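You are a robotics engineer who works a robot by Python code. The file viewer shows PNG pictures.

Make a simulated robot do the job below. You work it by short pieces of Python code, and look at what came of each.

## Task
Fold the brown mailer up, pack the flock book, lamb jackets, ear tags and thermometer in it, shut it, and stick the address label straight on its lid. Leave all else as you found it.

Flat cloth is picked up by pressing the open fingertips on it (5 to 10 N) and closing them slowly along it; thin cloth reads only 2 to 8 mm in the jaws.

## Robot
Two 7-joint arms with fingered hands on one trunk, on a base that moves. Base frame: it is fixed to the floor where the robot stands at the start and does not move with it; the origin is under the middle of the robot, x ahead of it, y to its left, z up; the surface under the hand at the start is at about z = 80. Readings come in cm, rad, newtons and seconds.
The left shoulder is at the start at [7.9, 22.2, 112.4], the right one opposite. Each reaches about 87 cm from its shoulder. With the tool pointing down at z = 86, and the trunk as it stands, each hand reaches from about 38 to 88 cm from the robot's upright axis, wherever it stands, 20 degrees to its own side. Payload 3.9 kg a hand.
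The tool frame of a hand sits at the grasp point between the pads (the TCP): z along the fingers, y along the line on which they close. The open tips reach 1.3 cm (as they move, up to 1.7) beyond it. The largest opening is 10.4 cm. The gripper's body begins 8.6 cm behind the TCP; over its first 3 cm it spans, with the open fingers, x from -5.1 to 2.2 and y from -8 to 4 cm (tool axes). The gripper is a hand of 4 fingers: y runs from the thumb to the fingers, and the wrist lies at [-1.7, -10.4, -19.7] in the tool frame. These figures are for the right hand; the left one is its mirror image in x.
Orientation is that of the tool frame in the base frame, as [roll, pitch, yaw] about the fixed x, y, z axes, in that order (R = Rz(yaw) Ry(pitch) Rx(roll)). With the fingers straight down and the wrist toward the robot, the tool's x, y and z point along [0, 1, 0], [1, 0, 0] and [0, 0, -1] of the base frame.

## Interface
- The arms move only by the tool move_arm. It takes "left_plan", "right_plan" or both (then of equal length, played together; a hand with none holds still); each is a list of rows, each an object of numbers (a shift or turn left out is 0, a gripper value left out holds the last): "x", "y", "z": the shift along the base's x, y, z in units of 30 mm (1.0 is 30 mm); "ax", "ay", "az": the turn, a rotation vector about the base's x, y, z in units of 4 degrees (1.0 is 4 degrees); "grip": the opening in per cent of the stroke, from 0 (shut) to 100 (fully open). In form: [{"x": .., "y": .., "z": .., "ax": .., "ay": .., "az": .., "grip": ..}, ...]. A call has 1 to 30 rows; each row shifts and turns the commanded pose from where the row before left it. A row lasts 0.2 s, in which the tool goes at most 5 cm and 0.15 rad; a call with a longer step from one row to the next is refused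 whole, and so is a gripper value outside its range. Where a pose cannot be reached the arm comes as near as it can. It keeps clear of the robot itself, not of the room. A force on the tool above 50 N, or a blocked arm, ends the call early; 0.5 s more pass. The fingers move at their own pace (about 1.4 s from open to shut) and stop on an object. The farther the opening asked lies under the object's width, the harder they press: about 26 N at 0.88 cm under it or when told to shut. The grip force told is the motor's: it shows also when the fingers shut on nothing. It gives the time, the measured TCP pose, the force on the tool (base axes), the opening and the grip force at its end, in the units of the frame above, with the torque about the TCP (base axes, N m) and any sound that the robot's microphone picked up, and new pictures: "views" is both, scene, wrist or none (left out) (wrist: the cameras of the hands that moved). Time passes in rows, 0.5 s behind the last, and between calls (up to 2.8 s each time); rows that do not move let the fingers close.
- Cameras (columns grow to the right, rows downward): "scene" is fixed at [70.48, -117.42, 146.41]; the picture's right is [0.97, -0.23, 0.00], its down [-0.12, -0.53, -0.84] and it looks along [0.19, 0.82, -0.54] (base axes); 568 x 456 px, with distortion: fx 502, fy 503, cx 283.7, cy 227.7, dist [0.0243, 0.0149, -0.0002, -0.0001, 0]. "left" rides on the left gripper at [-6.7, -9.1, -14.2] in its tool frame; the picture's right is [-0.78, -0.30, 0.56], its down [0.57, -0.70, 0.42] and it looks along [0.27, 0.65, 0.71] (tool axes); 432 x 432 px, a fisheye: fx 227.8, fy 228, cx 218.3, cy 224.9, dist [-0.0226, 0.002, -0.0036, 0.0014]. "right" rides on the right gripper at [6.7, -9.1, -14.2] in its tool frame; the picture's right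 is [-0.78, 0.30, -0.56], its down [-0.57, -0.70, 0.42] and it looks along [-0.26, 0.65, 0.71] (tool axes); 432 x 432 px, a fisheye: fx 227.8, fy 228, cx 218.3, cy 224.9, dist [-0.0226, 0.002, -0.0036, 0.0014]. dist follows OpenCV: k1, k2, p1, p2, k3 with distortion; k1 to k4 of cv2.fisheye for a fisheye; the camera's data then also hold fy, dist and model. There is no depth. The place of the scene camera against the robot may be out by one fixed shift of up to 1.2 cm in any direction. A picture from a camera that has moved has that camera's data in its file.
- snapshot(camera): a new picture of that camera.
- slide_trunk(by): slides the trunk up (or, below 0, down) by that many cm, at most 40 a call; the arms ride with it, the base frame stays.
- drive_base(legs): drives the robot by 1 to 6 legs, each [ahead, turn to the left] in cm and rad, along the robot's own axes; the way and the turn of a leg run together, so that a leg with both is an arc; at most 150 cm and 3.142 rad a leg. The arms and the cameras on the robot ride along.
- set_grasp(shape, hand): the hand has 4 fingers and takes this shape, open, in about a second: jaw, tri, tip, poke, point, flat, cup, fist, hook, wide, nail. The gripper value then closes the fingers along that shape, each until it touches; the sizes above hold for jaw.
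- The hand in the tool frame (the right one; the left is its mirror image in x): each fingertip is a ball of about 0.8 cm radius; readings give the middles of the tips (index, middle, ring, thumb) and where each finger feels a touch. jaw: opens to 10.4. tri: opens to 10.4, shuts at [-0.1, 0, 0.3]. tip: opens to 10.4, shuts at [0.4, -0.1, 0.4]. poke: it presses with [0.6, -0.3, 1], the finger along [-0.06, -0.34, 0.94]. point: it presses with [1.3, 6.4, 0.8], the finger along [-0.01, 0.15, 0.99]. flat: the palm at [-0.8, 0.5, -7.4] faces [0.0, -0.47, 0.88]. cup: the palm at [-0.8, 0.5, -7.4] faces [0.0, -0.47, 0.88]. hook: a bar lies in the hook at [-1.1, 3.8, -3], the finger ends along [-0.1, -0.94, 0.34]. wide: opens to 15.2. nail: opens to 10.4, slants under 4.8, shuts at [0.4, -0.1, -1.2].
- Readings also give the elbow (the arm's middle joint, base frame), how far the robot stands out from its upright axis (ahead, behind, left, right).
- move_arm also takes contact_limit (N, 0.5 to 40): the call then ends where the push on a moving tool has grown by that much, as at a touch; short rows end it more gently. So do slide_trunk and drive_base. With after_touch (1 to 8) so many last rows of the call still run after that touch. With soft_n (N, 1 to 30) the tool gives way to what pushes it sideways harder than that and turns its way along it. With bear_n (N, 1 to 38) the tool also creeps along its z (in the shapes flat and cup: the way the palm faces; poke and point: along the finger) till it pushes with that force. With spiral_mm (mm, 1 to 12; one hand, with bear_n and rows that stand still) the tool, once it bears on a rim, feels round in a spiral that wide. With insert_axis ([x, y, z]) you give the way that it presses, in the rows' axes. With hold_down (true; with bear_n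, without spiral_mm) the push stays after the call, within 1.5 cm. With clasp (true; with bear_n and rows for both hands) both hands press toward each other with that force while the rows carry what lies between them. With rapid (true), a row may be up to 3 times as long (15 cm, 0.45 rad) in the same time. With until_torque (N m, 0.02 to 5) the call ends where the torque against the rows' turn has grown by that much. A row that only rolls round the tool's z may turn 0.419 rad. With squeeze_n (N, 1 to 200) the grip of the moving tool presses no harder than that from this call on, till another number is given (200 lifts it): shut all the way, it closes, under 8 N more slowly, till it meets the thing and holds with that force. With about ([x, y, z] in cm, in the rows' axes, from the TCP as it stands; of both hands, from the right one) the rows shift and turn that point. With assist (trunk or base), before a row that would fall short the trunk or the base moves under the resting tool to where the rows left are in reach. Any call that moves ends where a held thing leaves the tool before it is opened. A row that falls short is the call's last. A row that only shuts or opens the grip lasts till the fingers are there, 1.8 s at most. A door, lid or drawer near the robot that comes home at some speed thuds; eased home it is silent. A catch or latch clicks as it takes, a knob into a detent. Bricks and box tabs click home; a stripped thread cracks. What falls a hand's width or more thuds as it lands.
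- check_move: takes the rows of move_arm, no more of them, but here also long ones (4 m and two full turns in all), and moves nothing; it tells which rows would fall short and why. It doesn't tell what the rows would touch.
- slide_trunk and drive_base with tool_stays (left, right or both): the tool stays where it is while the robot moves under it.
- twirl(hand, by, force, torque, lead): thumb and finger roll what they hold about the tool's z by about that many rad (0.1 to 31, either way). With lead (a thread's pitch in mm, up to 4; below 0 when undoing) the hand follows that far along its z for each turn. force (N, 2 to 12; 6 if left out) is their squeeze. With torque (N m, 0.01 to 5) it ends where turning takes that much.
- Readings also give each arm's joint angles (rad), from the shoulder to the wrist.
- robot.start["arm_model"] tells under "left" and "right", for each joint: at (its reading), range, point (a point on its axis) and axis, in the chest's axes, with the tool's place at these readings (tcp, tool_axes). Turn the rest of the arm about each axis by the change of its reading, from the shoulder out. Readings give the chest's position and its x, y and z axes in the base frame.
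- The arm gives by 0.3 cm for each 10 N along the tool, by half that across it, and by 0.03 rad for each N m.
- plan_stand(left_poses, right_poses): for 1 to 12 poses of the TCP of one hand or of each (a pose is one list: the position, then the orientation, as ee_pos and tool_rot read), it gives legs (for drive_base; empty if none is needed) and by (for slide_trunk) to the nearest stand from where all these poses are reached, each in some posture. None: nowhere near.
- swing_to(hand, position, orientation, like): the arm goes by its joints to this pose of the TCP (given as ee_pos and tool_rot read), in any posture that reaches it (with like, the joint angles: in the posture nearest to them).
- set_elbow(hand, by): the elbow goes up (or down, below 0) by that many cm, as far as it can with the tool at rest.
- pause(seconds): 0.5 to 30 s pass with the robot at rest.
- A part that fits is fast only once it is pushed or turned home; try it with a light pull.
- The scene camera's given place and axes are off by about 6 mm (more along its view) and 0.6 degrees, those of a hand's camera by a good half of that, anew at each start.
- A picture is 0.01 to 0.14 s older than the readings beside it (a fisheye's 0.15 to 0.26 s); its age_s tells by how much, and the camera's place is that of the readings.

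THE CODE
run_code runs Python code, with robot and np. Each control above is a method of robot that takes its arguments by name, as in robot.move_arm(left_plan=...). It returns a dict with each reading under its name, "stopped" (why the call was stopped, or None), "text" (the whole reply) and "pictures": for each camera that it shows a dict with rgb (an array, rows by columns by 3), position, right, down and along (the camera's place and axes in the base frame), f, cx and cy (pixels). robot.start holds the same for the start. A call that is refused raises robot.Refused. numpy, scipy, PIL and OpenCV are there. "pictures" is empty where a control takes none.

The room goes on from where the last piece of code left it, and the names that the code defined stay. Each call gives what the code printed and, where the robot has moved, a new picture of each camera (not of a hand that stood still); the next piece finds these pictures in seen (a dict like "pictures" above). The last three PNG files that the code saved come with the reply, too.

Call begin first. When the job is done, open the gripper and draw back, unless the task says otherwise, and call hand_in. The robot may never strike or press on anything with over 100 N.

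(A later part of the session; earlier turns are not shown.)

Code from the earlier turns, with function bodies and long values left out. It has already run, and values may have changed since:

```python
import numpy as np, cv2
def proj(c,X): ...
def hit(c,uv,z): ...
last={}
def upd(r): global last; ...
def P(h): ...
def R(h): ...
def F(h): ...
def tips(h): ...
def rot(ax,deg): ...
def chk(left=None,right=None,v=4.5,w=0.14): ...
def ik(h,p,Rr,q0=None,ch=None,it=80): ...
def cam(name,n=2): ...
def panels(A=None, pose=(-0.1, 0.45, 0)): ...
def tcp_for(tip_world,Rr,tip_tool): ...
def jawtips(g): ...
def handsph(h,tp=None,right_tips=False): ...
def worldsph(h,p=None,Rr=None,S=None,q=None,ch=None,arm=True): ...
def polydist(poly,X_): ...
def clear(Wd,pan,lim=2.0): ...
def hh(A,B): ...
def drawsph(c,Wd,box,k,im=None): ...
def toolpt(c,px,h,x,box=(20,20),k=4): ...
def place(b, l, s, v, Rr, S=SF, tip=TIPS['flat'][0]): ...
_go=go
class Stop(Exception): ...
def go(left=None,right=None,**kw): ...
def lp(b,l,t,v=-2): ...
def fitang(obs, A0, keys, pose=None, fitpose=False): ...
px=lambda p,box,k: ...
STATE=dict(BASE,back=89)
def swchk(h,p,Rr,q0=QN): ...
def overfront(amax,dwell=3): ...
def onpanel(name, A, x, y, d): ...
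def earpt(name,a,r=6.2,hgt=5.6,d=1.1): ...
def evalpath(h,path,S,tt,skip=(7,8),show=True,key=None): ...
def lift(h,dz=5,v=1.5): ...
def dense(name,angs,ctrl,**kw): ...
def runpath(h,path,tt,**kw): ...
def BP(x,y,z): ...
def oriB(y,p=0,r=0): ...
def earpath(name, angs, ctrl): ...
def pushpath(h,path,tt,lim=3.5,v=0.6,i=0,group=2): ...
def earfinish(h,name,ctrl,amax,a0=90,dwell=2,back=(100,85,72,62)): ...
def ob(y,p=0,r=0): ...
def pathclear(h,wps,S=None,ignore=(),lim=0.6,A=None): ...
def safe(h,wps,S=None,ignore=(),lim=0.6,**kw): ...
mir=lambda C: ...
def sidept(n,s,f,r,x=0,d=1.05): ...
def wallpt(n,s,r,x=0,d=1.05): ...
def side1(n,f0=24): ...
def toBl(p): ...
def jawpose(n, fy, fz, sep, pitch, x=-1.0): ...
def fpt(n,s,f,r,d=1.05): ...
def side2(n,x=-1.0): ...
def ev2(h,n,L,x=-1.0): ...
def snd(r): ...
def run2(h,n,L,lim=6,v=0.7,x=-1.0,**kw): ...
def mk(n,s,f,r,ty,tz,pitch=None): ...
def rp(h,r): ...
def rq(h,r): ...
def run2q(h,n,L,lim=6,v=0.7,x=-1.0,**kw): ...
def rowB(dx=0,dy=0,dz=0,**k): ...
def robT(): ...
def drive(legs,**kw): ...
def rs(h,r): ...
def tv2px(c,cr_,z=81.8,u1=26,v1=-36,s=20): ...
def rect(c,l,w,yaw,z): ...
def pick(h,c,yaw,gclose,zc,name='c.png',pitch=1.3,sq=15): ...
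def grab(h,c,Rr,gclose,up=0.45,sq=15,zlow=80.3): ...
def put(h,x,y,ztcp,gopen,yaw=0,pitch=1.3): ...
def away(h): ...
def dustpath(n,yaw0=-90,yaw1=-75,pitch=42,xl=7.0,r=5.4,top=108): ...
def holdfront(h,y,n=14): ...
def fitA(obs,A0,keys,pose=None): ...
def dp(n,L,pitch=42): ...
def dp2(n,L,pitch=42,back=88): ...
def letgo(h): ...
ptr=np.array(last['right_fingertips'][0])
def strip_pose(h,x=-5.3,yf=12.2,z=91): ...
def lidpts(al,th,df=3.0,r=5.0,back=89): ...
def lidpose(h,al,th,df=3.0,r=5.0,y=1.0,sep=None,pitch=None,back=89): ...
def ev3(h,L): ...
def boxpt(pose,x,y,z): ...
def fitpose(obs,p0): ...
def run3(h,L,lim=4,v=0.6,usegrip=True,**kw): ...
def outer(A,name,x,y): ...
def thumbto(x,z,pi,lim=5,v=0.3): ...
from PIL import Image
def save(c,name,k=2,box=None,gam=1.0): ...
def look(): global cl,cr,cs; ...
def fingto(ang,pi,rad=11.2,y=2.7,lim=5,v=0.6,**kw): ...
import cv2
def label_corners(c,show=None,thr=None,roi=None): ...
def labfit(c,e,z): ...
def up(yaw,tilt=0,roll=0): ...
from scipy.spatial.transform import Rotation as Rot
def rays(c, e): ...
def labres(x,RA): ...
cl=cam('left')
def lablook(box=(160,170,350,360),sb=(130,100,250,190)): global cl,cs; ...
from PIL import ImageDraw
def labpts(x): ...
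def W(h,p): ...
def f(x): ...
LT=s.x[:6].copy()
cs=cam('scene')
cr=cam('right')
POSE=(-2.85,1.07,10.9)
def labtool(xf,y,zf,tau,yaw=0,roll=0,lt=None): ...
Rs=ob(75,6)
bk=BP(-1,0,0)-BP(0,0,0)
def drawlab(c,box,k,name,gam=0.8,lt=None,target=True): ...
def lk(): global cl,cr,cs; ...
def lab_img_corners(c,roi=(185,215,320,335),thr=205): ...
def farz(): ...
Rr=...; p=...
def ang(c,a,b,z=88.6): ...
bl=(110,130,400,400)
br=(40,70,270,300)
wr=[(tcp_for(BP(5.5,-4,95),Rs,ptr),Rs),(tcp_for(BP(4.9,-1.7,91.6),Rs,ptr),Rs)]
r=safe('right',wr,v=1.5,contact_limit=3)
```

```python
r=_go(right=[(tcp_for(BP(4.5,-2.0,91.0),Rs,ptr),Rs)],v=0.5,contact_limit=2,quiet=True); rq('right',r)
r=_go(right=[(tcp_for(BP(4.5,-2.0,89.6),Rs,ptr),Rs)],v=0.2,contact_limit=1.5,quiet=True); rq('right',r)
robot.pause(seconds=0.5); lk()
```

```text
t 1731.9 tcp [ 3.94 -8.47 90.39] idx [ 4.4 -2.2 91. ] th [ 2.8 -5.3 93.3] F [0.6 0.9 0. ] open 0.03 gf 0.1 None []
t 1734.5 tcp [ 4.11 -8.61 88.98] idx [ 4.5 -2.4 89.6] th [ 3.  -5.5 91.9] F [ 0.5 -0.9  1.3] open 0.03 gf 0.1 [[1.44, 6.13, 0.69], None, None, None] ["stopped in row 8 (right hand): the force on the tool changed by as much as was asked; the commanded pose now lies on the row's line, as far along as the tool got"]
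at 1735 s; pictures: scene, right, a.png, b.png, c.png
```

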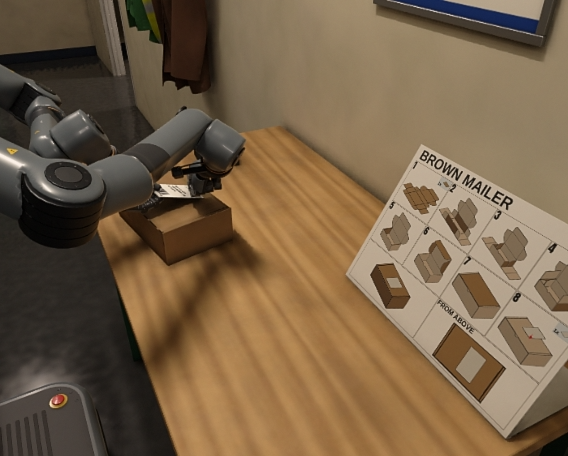

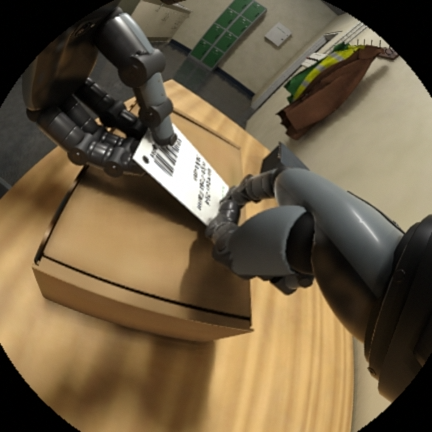

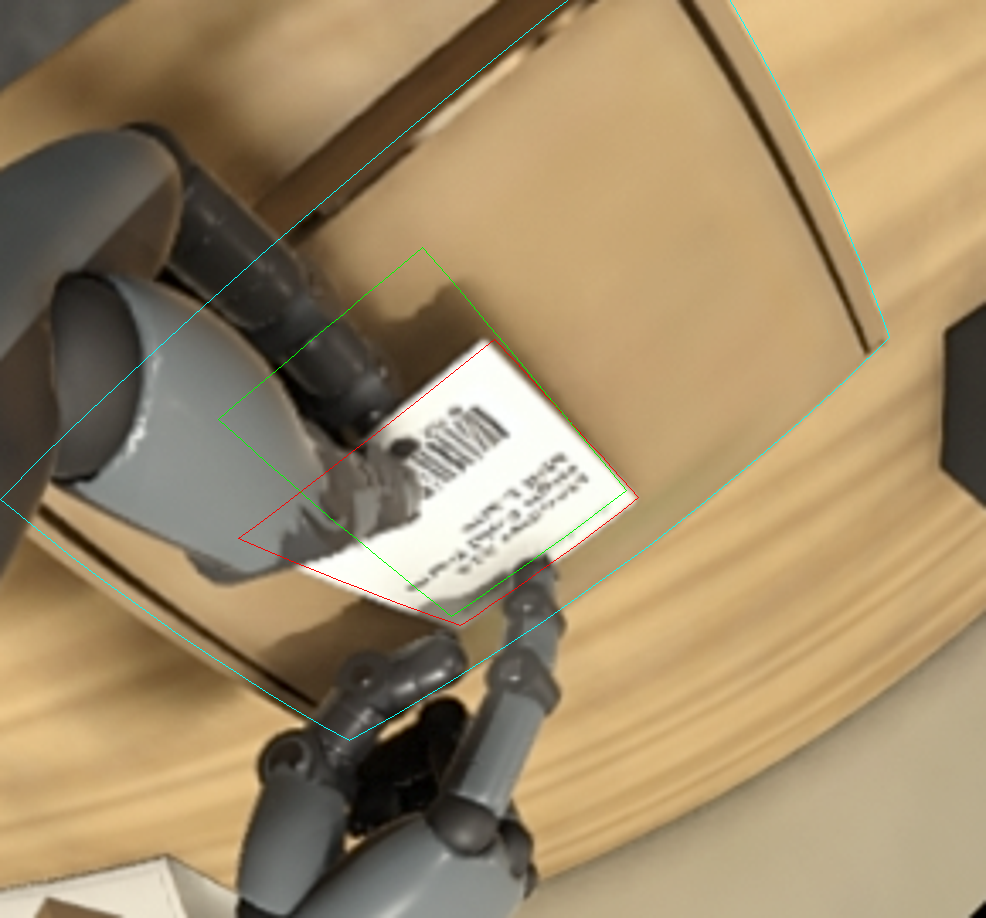

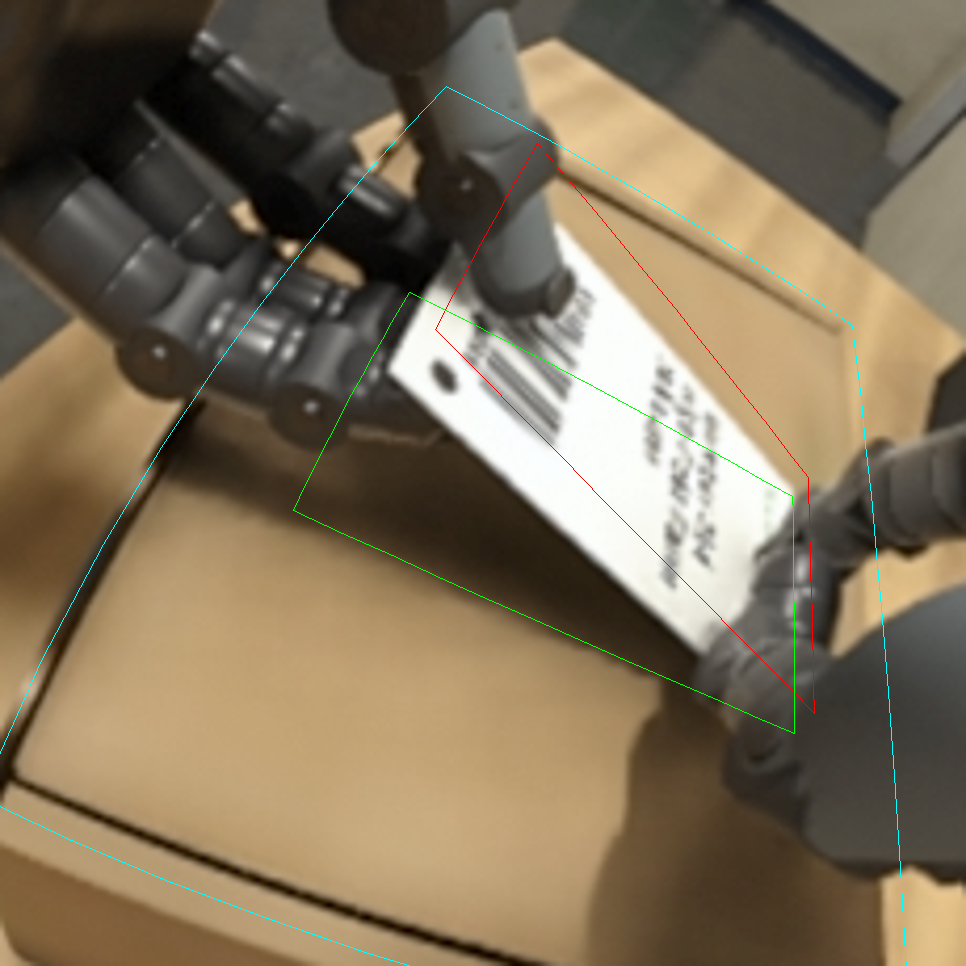

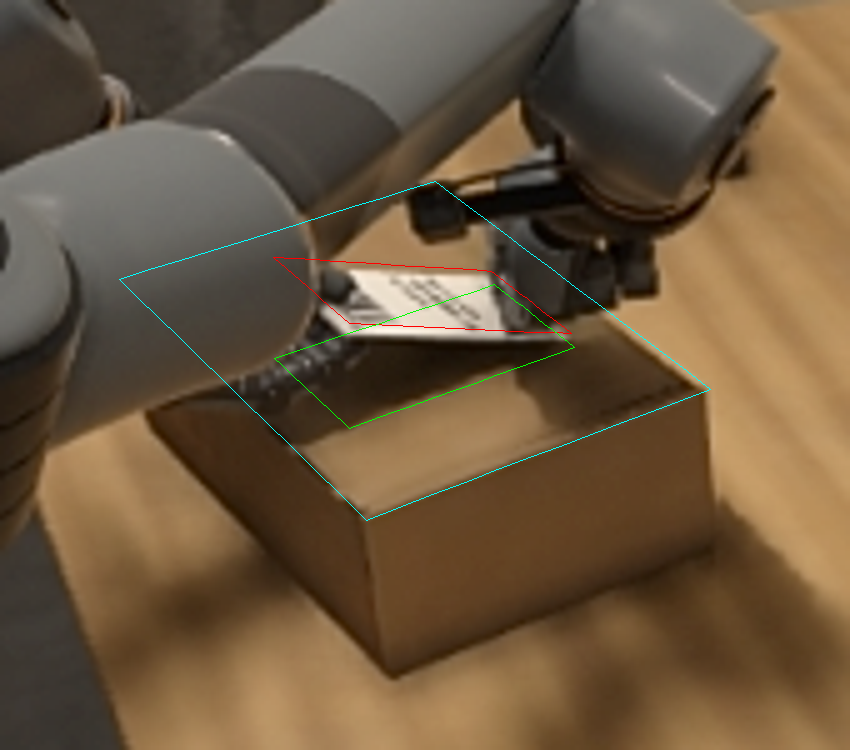

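```python
r=upd(robot.move_arm(right_plan=[{}]*6,bear_n=2.5,hold_down=True)); rq('right',r)
r=upd(robot.move_arm(left_plan=[{'grip':4.},{'grip':8.},{},{}])); rq('left',r); print(last['left_fingertips'],F('right'))
robot.pause(seconds=0.5); lk()
tm=np.array(last['left_fingertips'][1]); R0=R('left'); m0=toBl(tips('left')[1]); print(m0)
yb=BP(0,1,0)-BP(0,0,0)
def lpose(x,z,dt):
    Rr=Rot.from_rotvec(yb*np.radians(dt)).as_matrix()@R0
    return tcp_for(BP(x,m0[1],z),Rr,tm),Rr
wl=[lpose(m0[0]-0.1,m0[2]-0.3,9),lpose(-4.6,90.1,18),lpose(-7.5,90.1,18),lpose(-11,91.5,15)]
print(chk(left=wl))
S=handsph('left')
for p,Rr in [(P('left'),R0)]+wl:
    Wd=np.array([np.r_[toBl(p+Rr@s_[:3]),s_[3]] for s_ in S]); m=Wd[:,0]>-9.6; print((Wd[m,2]-Wd[m,3]).min().round(2) if m.any() else None, np.round(ik('left',p,Rr)[0],2))
```

```text
t 1736.3 tcp [ 4.09 -8.58 88.94] idx [ 4.5 -2.3 89.6] th [ 3.  -5.5 91.8] F [ 0.1 -0.2  2.4] open 0.03 gf 0.1 [[1.56, 6.17, 0.6], None, None, None] []
t 1738.4 tcp [-4.18 -2.16 92.27] idx [-4.3 -1.2 91.1] th [-3.3 -2.3 93.3] F [-0.7 -0.   0.7] open 0.69 gf 0.0 [[-0.84, 0.48, 0.27], None, None, None] []
[[-0.84, 1.19, 0.41], [1.13, 1.24, 0.39], [3.08, 1.27, 0.04], [0.04, -1.34, 0.3]] [ 0.1  -0.44  3.  ]
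[-4.38 -3.12 90.86]
every row is in reach
left fingertips at the last pose, as now bent (base frame): [[59.0, -19.8, 91.7], [59.7, -21.5, 91.5], [60.2, -23.5, 91.6], [60.8, -20.2, 93.6]]
88.96 [ 1.52  0.42 -1.82  2.    0.95 -1.44 -0.97]
89.52 [ 1.51  0.46 -1.74  1.97  1.1  -1.38 -1.11]
89.3 [ 1.49  0.49 -1.68  1.92  1.27 -1.34 -1.25]
89.3 [ 1.51  0.48 -1.7   1.99  1.26 -1.34 -1.17]
92.83 [ 1.6   0.45 -1.74  2.1   1.25 -1.34 -1.  ]
at 1739 s; pictures: scene, right, left, a.png, b.png, c.png
```

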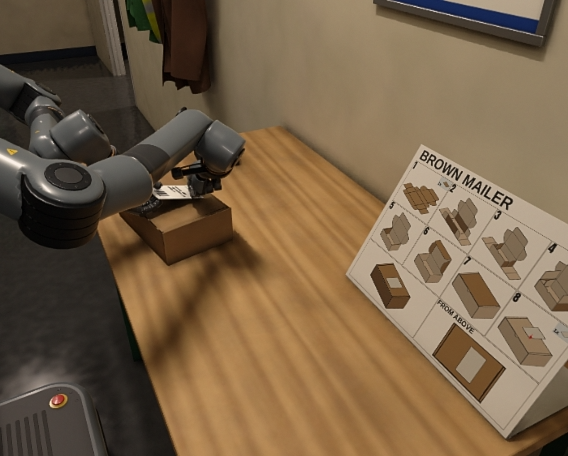

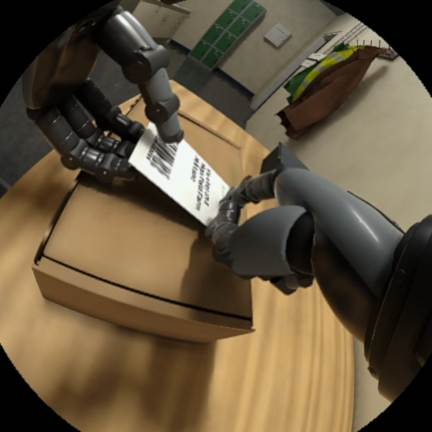

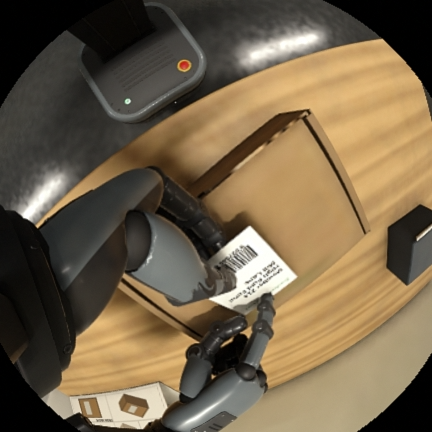

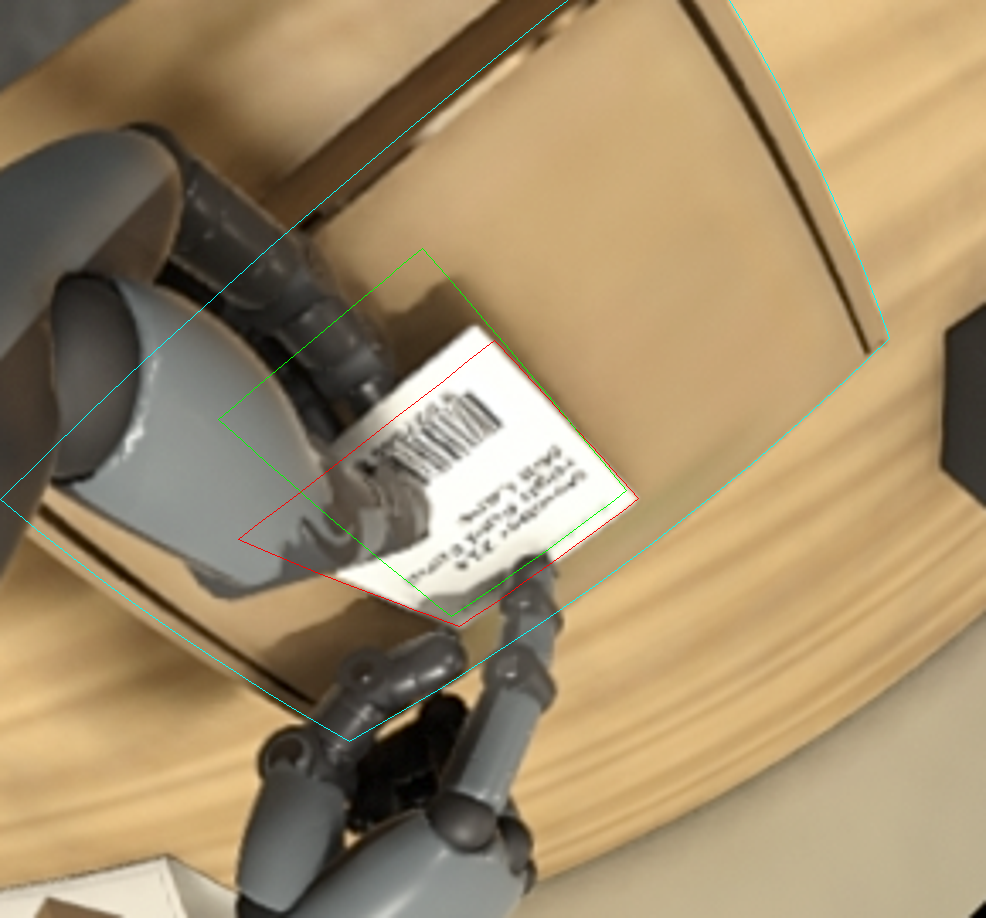

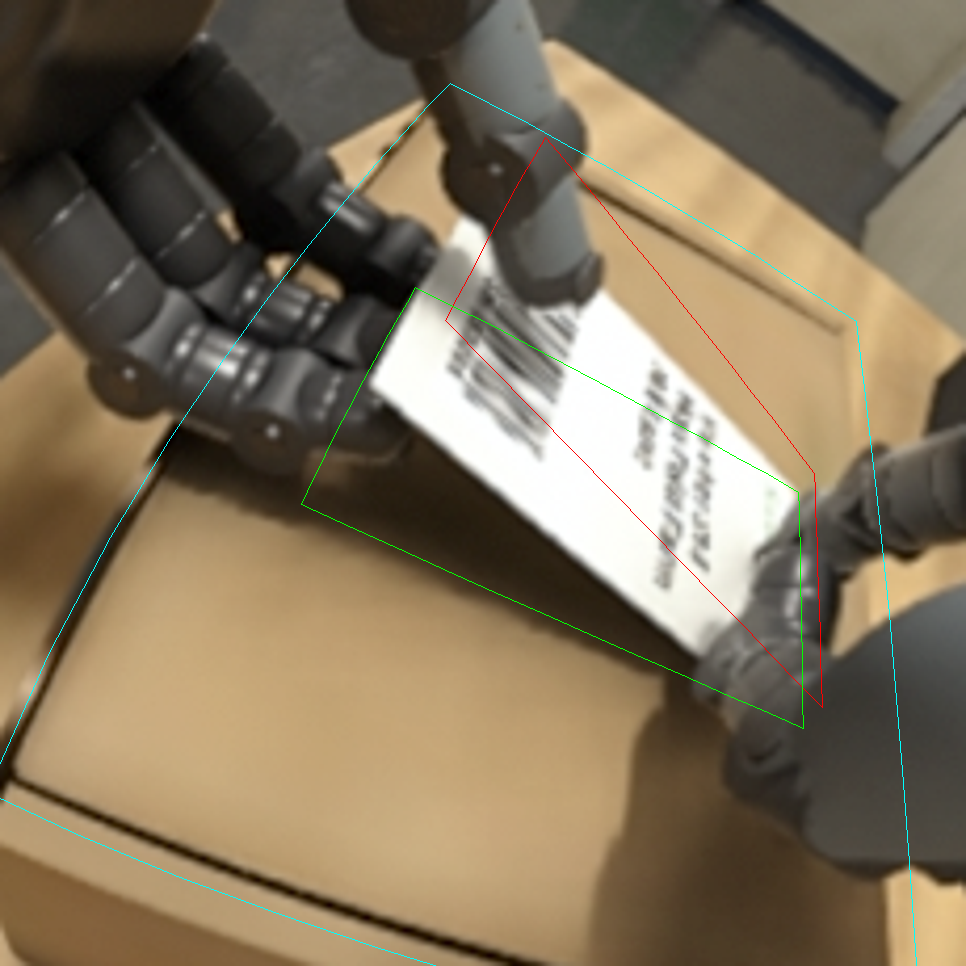

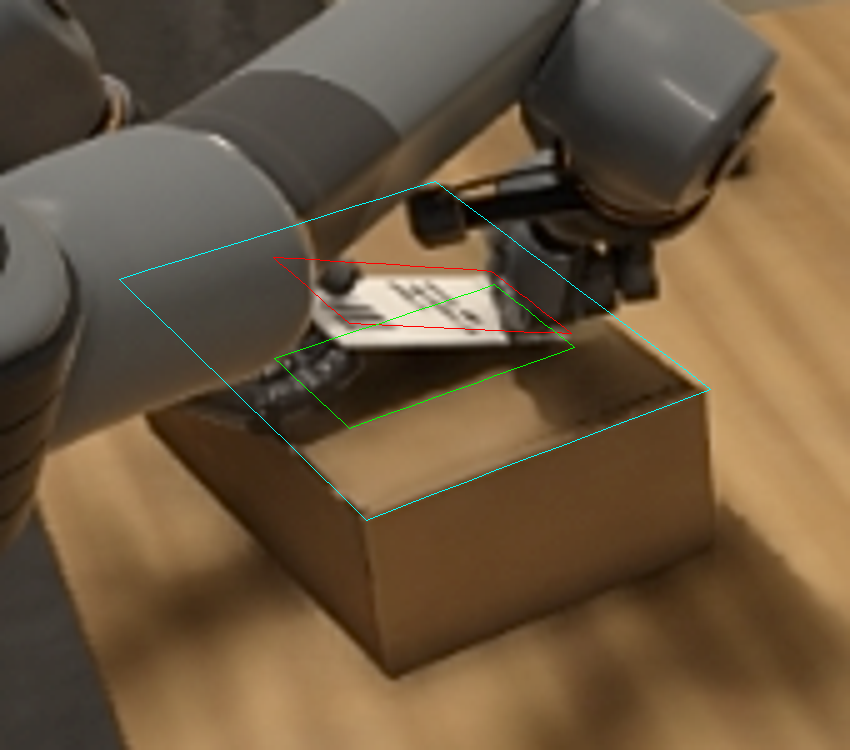

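```python
print(pathclear('left',wl,ignore=tuple(panels(STATE,POSE).keys())))
r=_go(left=wl[:1],v=0.4,w=0.04,contact_limit=3,quiet=True); rq('left',r)
if not r['stopped'] or 'held' in r['stopped']:
    r=_go(left=[lpose(-4.7,90.2,16)],v=0.4,w=0.04,contact_limit=3,quiet=True); rq('left',r)
print(F('right'),toBl(tips('right')[0]))
robot.pause(seconds=0.5); lk()
```

```text
(np.True_, {}, 4.7, np.float64(0.0))
t 1740.2 tcp [-4.05 -2.09 92.  ] idx [-4.3 -1.1 90.9] th [-3.1 -2.3 92.9] F [-0.6 -0.8 -0.2] open 0.69 gf 0.1 None []
t 1741.5 tcp [-4.13 -2.13 91.35] idx [-4.6 -1.1 90.3] th [-3.  -2.3 92.1] F [-0.7  0.4 -0.5] open 0.69 gf 0.1 None []
[-0.63 -0.05  1.7 ] [ 4.49 -2.18 89.36]
at 1742 s; pictures: scene, right, left, a.png, b.png, c.png
```

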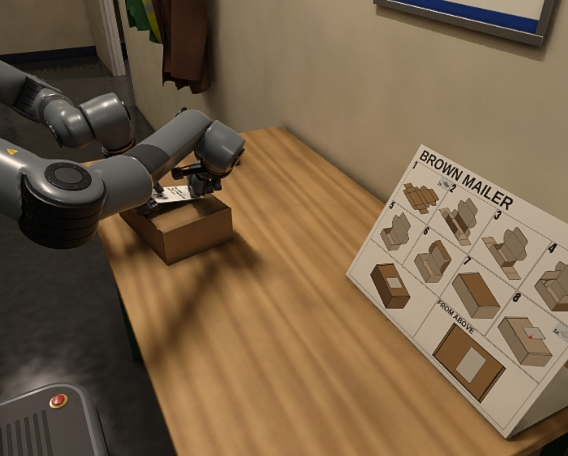

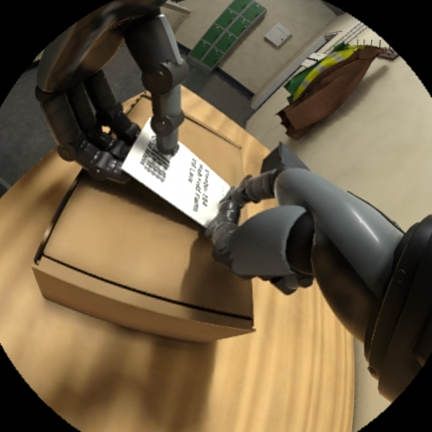

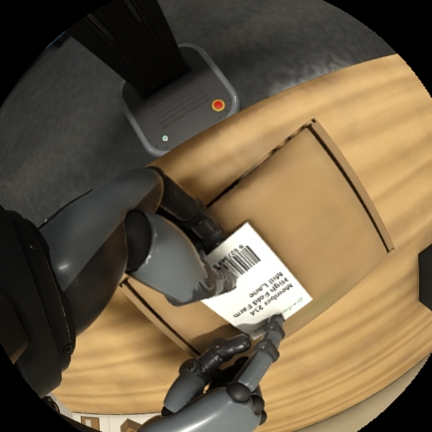

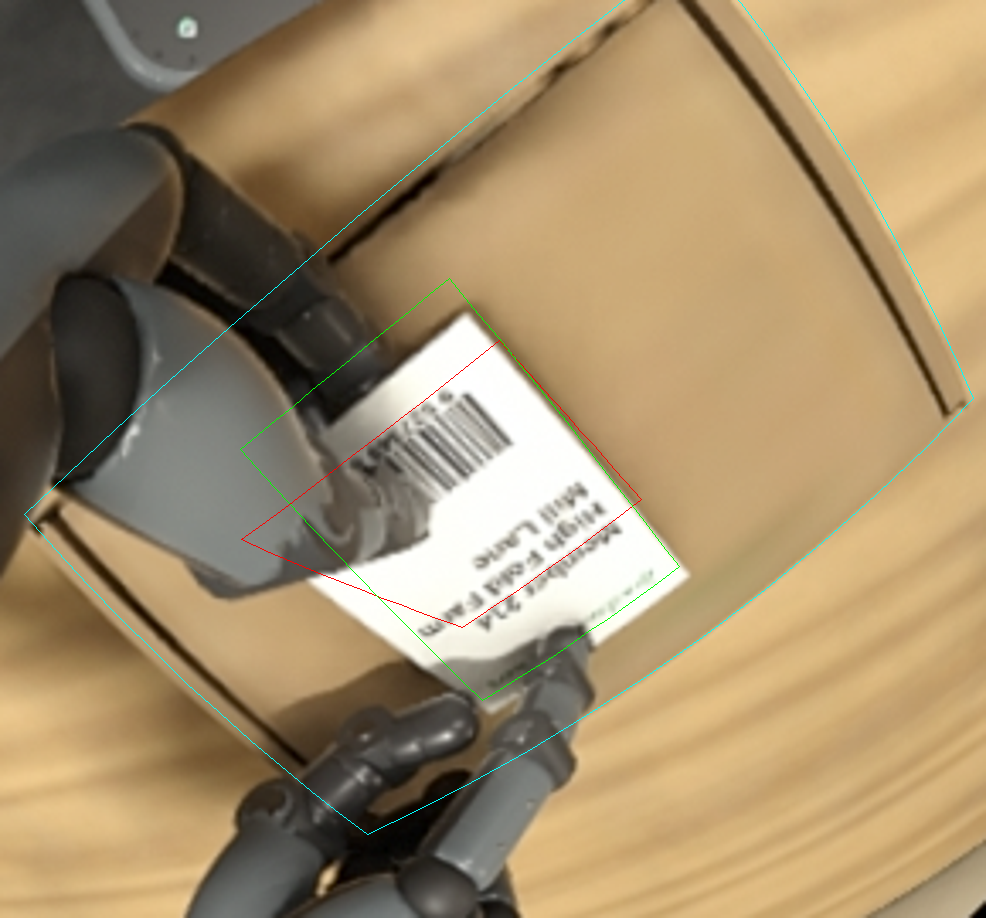

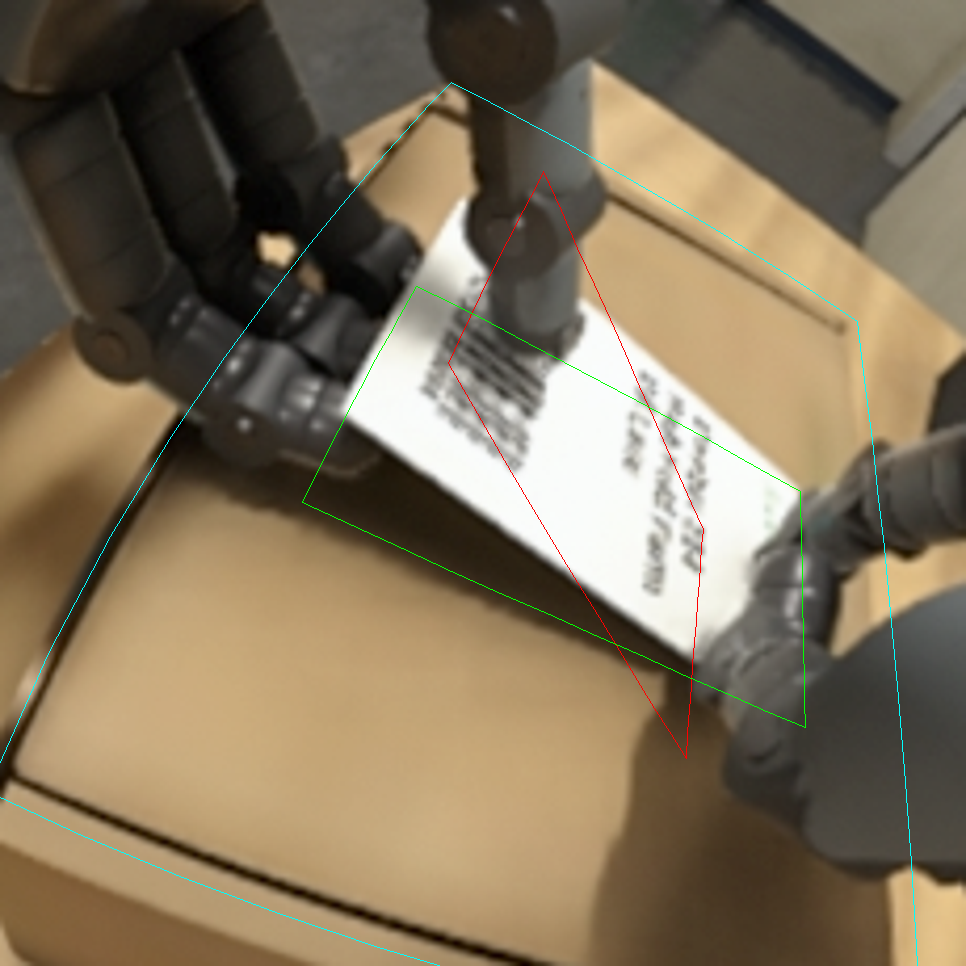

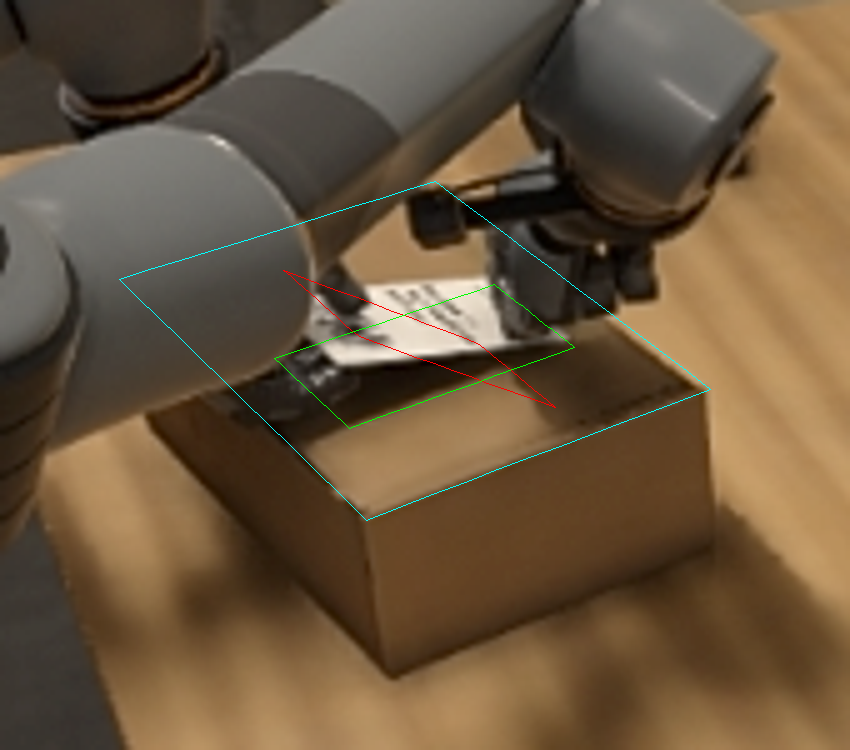

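```python
r=_go(left=[lpose(-7.2,90.15,16)],v=0.25,w=0.04,contact_limit=3,quiet=True); rq('left',r)
print(F('right'),toBl(tips('right')[0]))
robot.pause(seconds=0.5)
def lk2(bl=(110,130,400,400),br=(40,70,270,300)):
    global cl,cr,cs
    cl=cam('left'); cr=cam('right'); cs=cam('scene')
    save(cl,'a.png',3.4,box=bl,gam=0.8); save(cr,'b.png',4.2,box=br,gam=0.8); save(cs,'c.png',5,box=(90,130,260,280),gam=0.8)
lk2()
```

```text
t 1744.5 tcp [-6.76 -2.29 91.49] idx [-7.2 -1.3 90.4] th [-5.7 -2.5 92.3] F [-0.3 -0.3  0.2] open 0.69 gf 0.0 None []
[0.39 0.32 0.9 ] [ 4.58 -2.15 89.11]
at 1745 s; pictures: scene, right, left, a.png, b.png, c.png
```

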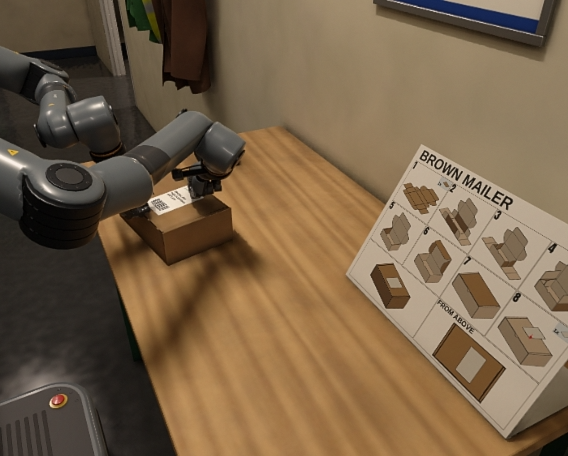

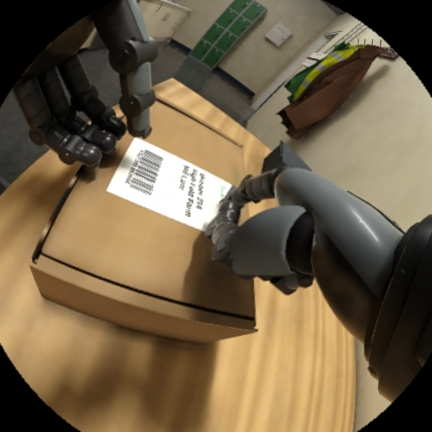

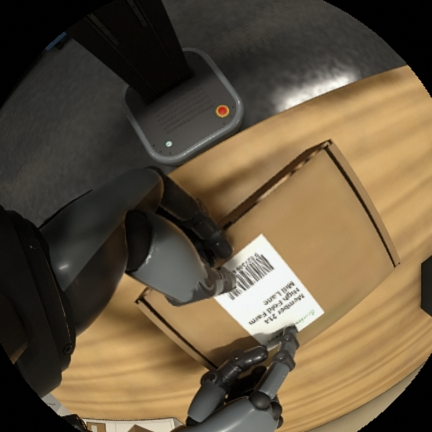

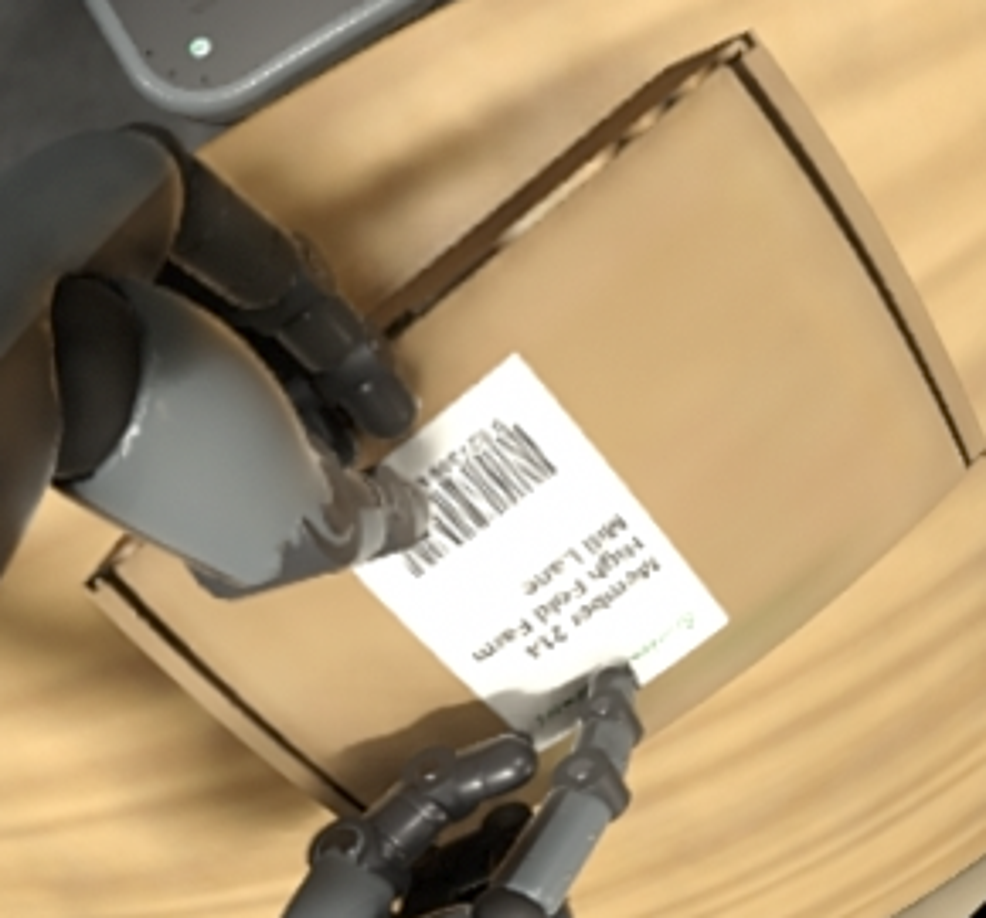

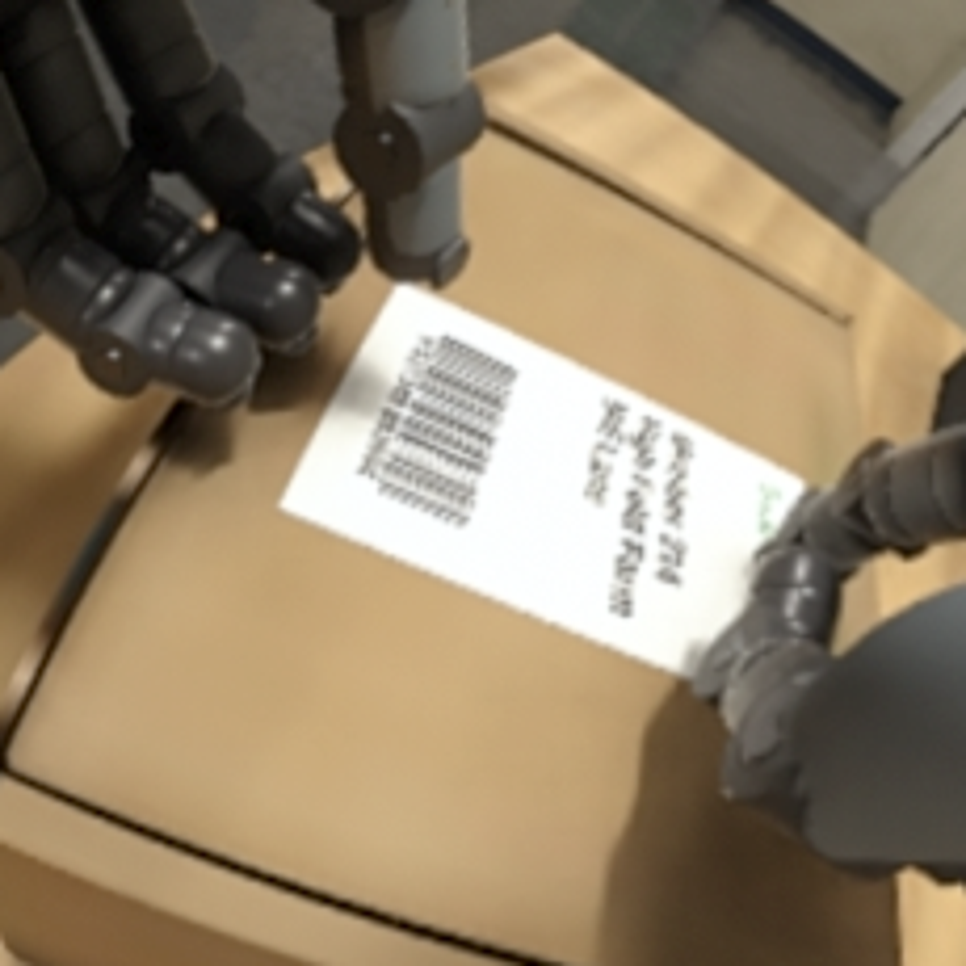

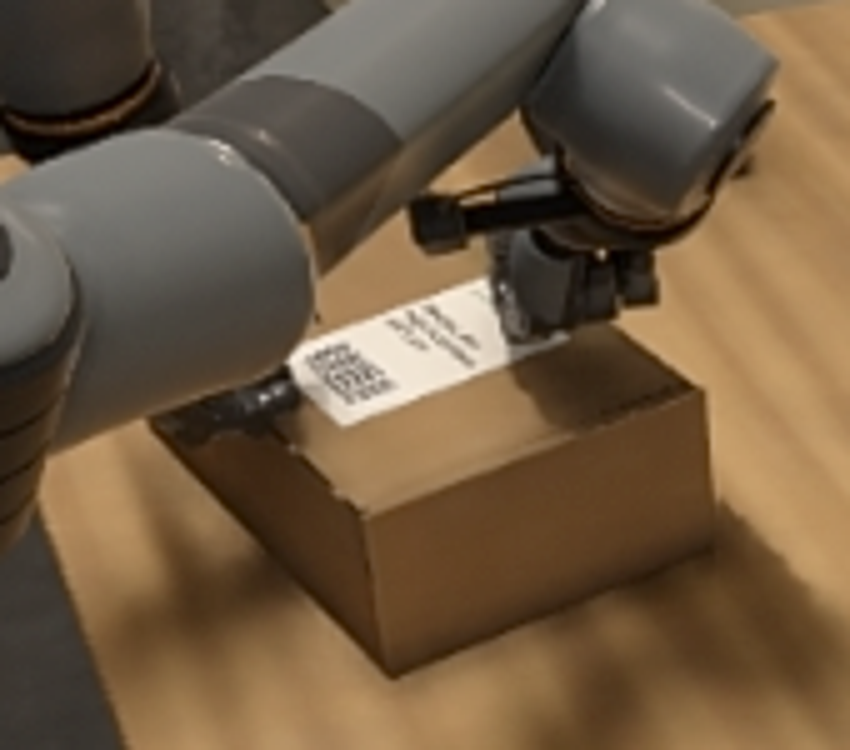

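```python
wl=[(P('left')+bk*1.0+[0,0,3],R('left')),(BP(-7,5,99),R('left'))]
print(pathclear('left',wl,ignore=tuple(panels(STATE,POSE).keys()))); print(chk(left=wl))
r=_go(left=wl,v=1.5,contact_limit=4,quiet=True); rq('left',r)
robot.pause(seconds=0.5)
cl=cam('left'); cr=cam('right')
def blview(c,z,name,s=34,x0=-11,x1=11,y0=-15,y1=15,gam=1.0):
    xs=np.arange(x1,x0,-1/s); ys=np.arange(y1,y0,-1/s); X,Y=np.meshgrid(xs,ys,indexing='ij')
    Rz=rot('z',POSE[2]); Pw=np.stack([X,Y,0*X],-1).reshape(-1,3)@Rz.T+[POSE[0],POSE[1],z]
    uv=np.asarray(proj(c,Pw)).reshape(len(xs),len(ys),2).astype(np.float32)
    im=cv2.remap(np.asarray(c['rgb']),uv[...,0],uv[...,1],cv2.INTER_CUBIC)
    out=Image.fromarray((255*(im/255.)**gam).astype(np.uint8)); d=ImageDraw.Draw(out)
    f=lambda x,y:((y1-y)*s,(x1-x)*s)
    for x in range(-10,11,5):
        for y in range(-15,16,5):
            a,b=f(x,y); d.line([a-3,b,a+3,b],fill='cyan'); d.line([a,b-3,a,b+3],fill='cyan')
    out.save(name); return im
blview(cl,88.4,'a.png'); blview(cr,88.4,'b.png')
```

```text
(np.True_, {}, 6.8, np.float64(0.0))
every row is in reach
left fingertips at the last pose, as now bent (base frame): [[59.3, -11.8, 98.0], [60.0, -13.6, 97.8], [60.4, -15.5, 97.8], [61.1, -12.2, 99.8]]
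t 1750.1 tcp [-7.03  4.96 99.04] idx [-7.5  6.  98. ] th [-5.9  4.8 99.8] F [-0.7 -0.6 -0.2] open 0.69 gf 0.1 None []
at 1751 s; pictures: scene, right, left, a.png, b.png
```

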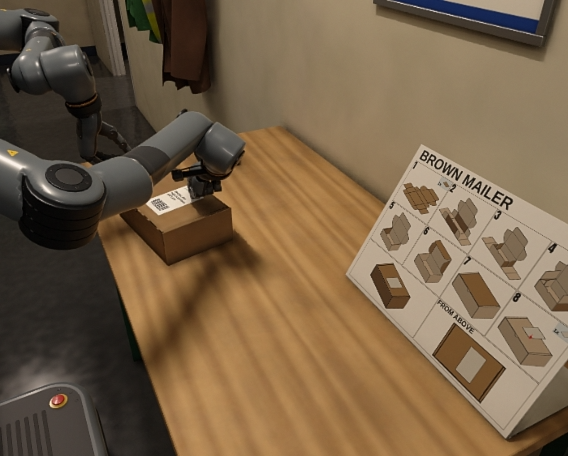

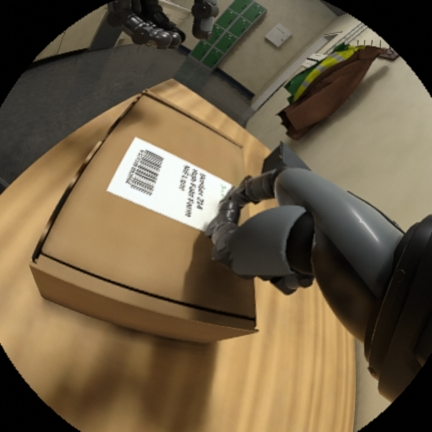

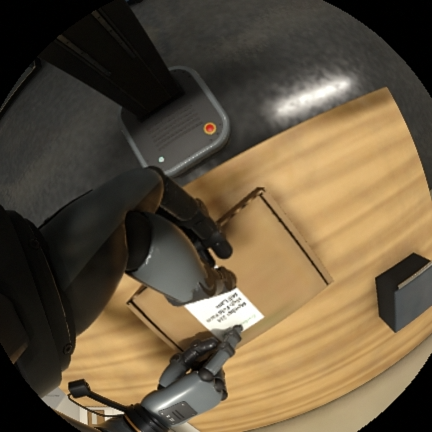

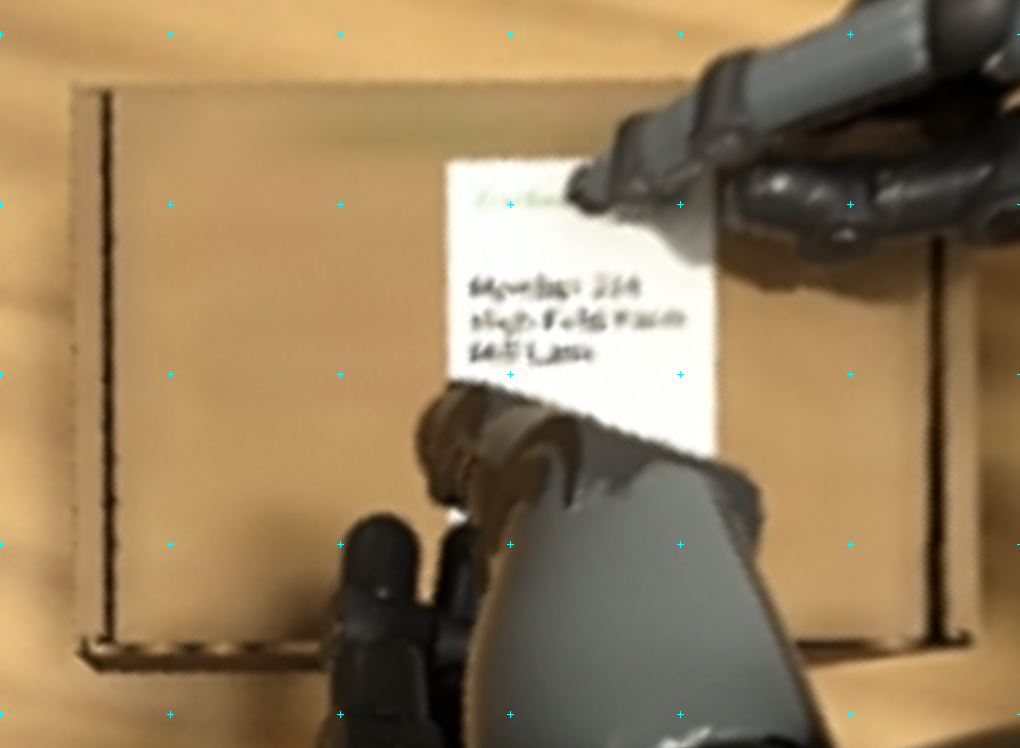

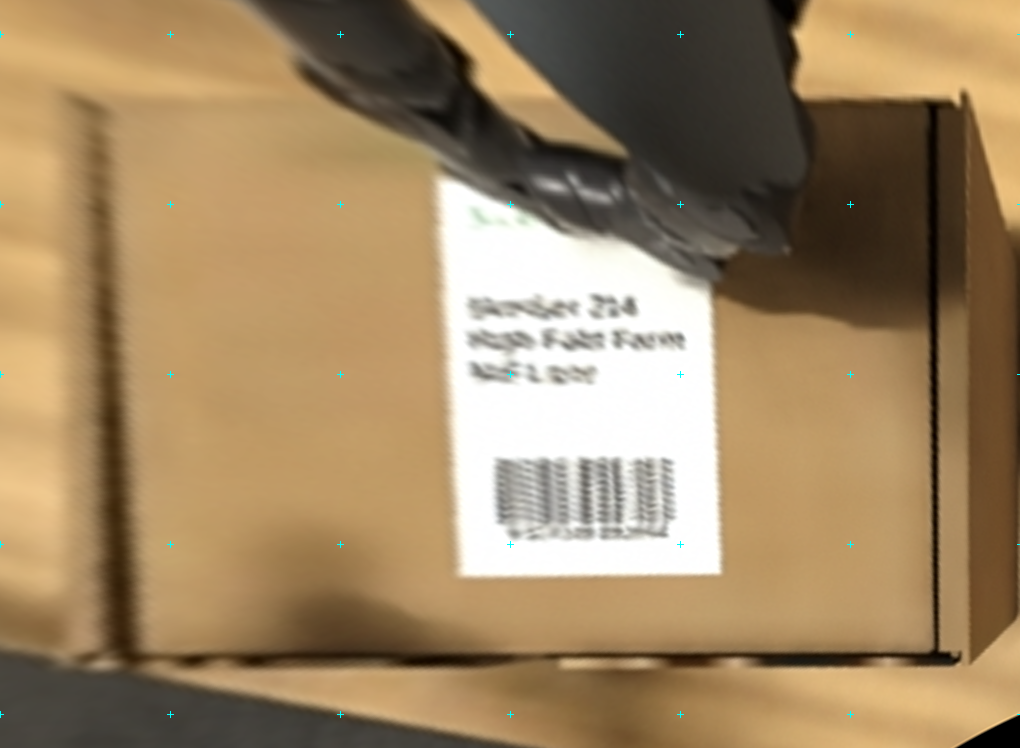

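```python
wl=[(BP(-2,22,100),up(-5,30))]
print(pathclear('left',wl)); print(chk(left=wl))
r=safe('left',wl,v=2.0); rq('left',r)
def bear(n,rows=8):
    r=upd(robot.move_arm(right_plan=[{}]*rows,bear_n=n)); rq('right',r); return r
def dab(x,y,n=10,rows=8):
    lift('right',1.6,v=1.0)
    r=_go(right=[(tcp_for(BP(x,y,90.4),Rs,ptr),Rs)],v=1.5,quiet=True)
    r=_go(right=[(tcp_for(BP(x,y,88.6),Rs,ptr),Rs)],v=0.4,contact_limit=2,quiet=True)
    bear(n,rows)
bear(10,10)
dab(0,-2,10,12)
lk2()
```

```text
(np.False_, {}, 12.5, np.float64(8.8))
every row is in reach
left fingertips at the last pose, as now bent (base frame): [[57.2, 5.9, 98.8], [57.5, 4.0, 98.8], [57.5, 2.0, 98.9], [58.5, 5.2, 101.0]]
Traceback (most recent call last):
  File "code222", line 3, in <module>
    r=safe('left',wl,v=2.0); rq('left',r)
  File "code81", line 15, in safe
    if not ok: raise Stop('clearance %s hh %s ik %s'%(worst,mh,me))
               ^^^^^^^^^^^^^^^^^^^^^^^^^^^^^^^^^^^^^^^^^^^^^^^^^^^^
Stop: clearance {} hh 12.5 ik 8.8
at 1751 s; pictures: scene
```

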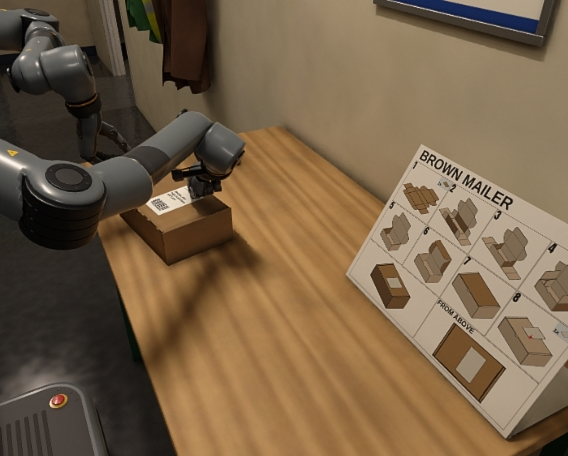

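```python
wl=[(np.array([-3,14,100.]),up(3,35)),(np.array([3,24,101.]),up(-5,30))]
print(last['left_joint angles']); print(pathclear('left',wl)); c_=chk(left=wl); print(c_)
assert 'every row' in c_
r=_go(left=wl,v=2.0,contact_limit=5,quiet=True); rq('left',r); print(last['left_joint angles'])
def bear(n,rows=8):
    r=upd(robot.move_arm(right_plan=[{}]*rows,bear_n=n)); rq('right',r); return r
def dab(x,y,n=10,rows=8):
    lift('right',1.6,v=1.0)
    r=_go(right=[(tcp_for(BP(x,y,90.4),Rs,ptr),Rs)],v=1.5,quiet=True)
    r=_go(right=[(tcp_for(BP(x,y,88.6),Rs,ptr),Rs)],v=0.4,contact_limit=2,quiet=True)
    bear(n,rows)
bear(10,10)
dab(0,-2,10,12)
lk2()
```

```text
[1.18, 0.723, -1.304, 2.295, 1.141, -1.751, -1.278]
(np.True_, {}, 10.8, np.float64(0.0))
every row is in reach
left fingertips at the last pose, as now bent (base frame): [[68.5, 10.3, 99.8], [68.8, 8.4, 99.8], [68.7, 6.4, 99.9], [69.7, 9.7, 102.0]]
t 1760.6 tcp [  9.94  21.5  101.14] idx [ 9.9 22.4 99.9] th [ 10.8  21.2 102.2] F [-0.4 -0.1  0.6] open 0.69 gf 0.1 None []
[0.984, 1.393, -1.168, 2.255, 1.063, -1.159, -2.051]
t 1762.8 tcp [ 4.31 -8.27 88.27] idx [ 4.6 -1.8 89.1] th [ 3.2 -5.2 91.2] F [-1.  -4.1  9.4] open 0.0 gf 0.1 [[1.29, 6.29, 0.53], None, None, None] []
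t 1769.9 tcp [-0.25 -8.34 88.15] idx [ 0.1 -2.  88.9] th [-1.4 -5.3 91.1] F [-1.  -3.3  9.8] open 9.6 gf 0.1 [[1.3, 6.29, 0.57], None, None, None] []
at 1770 s; pictures: scene, right, left, a.png, b.png, c.png
```

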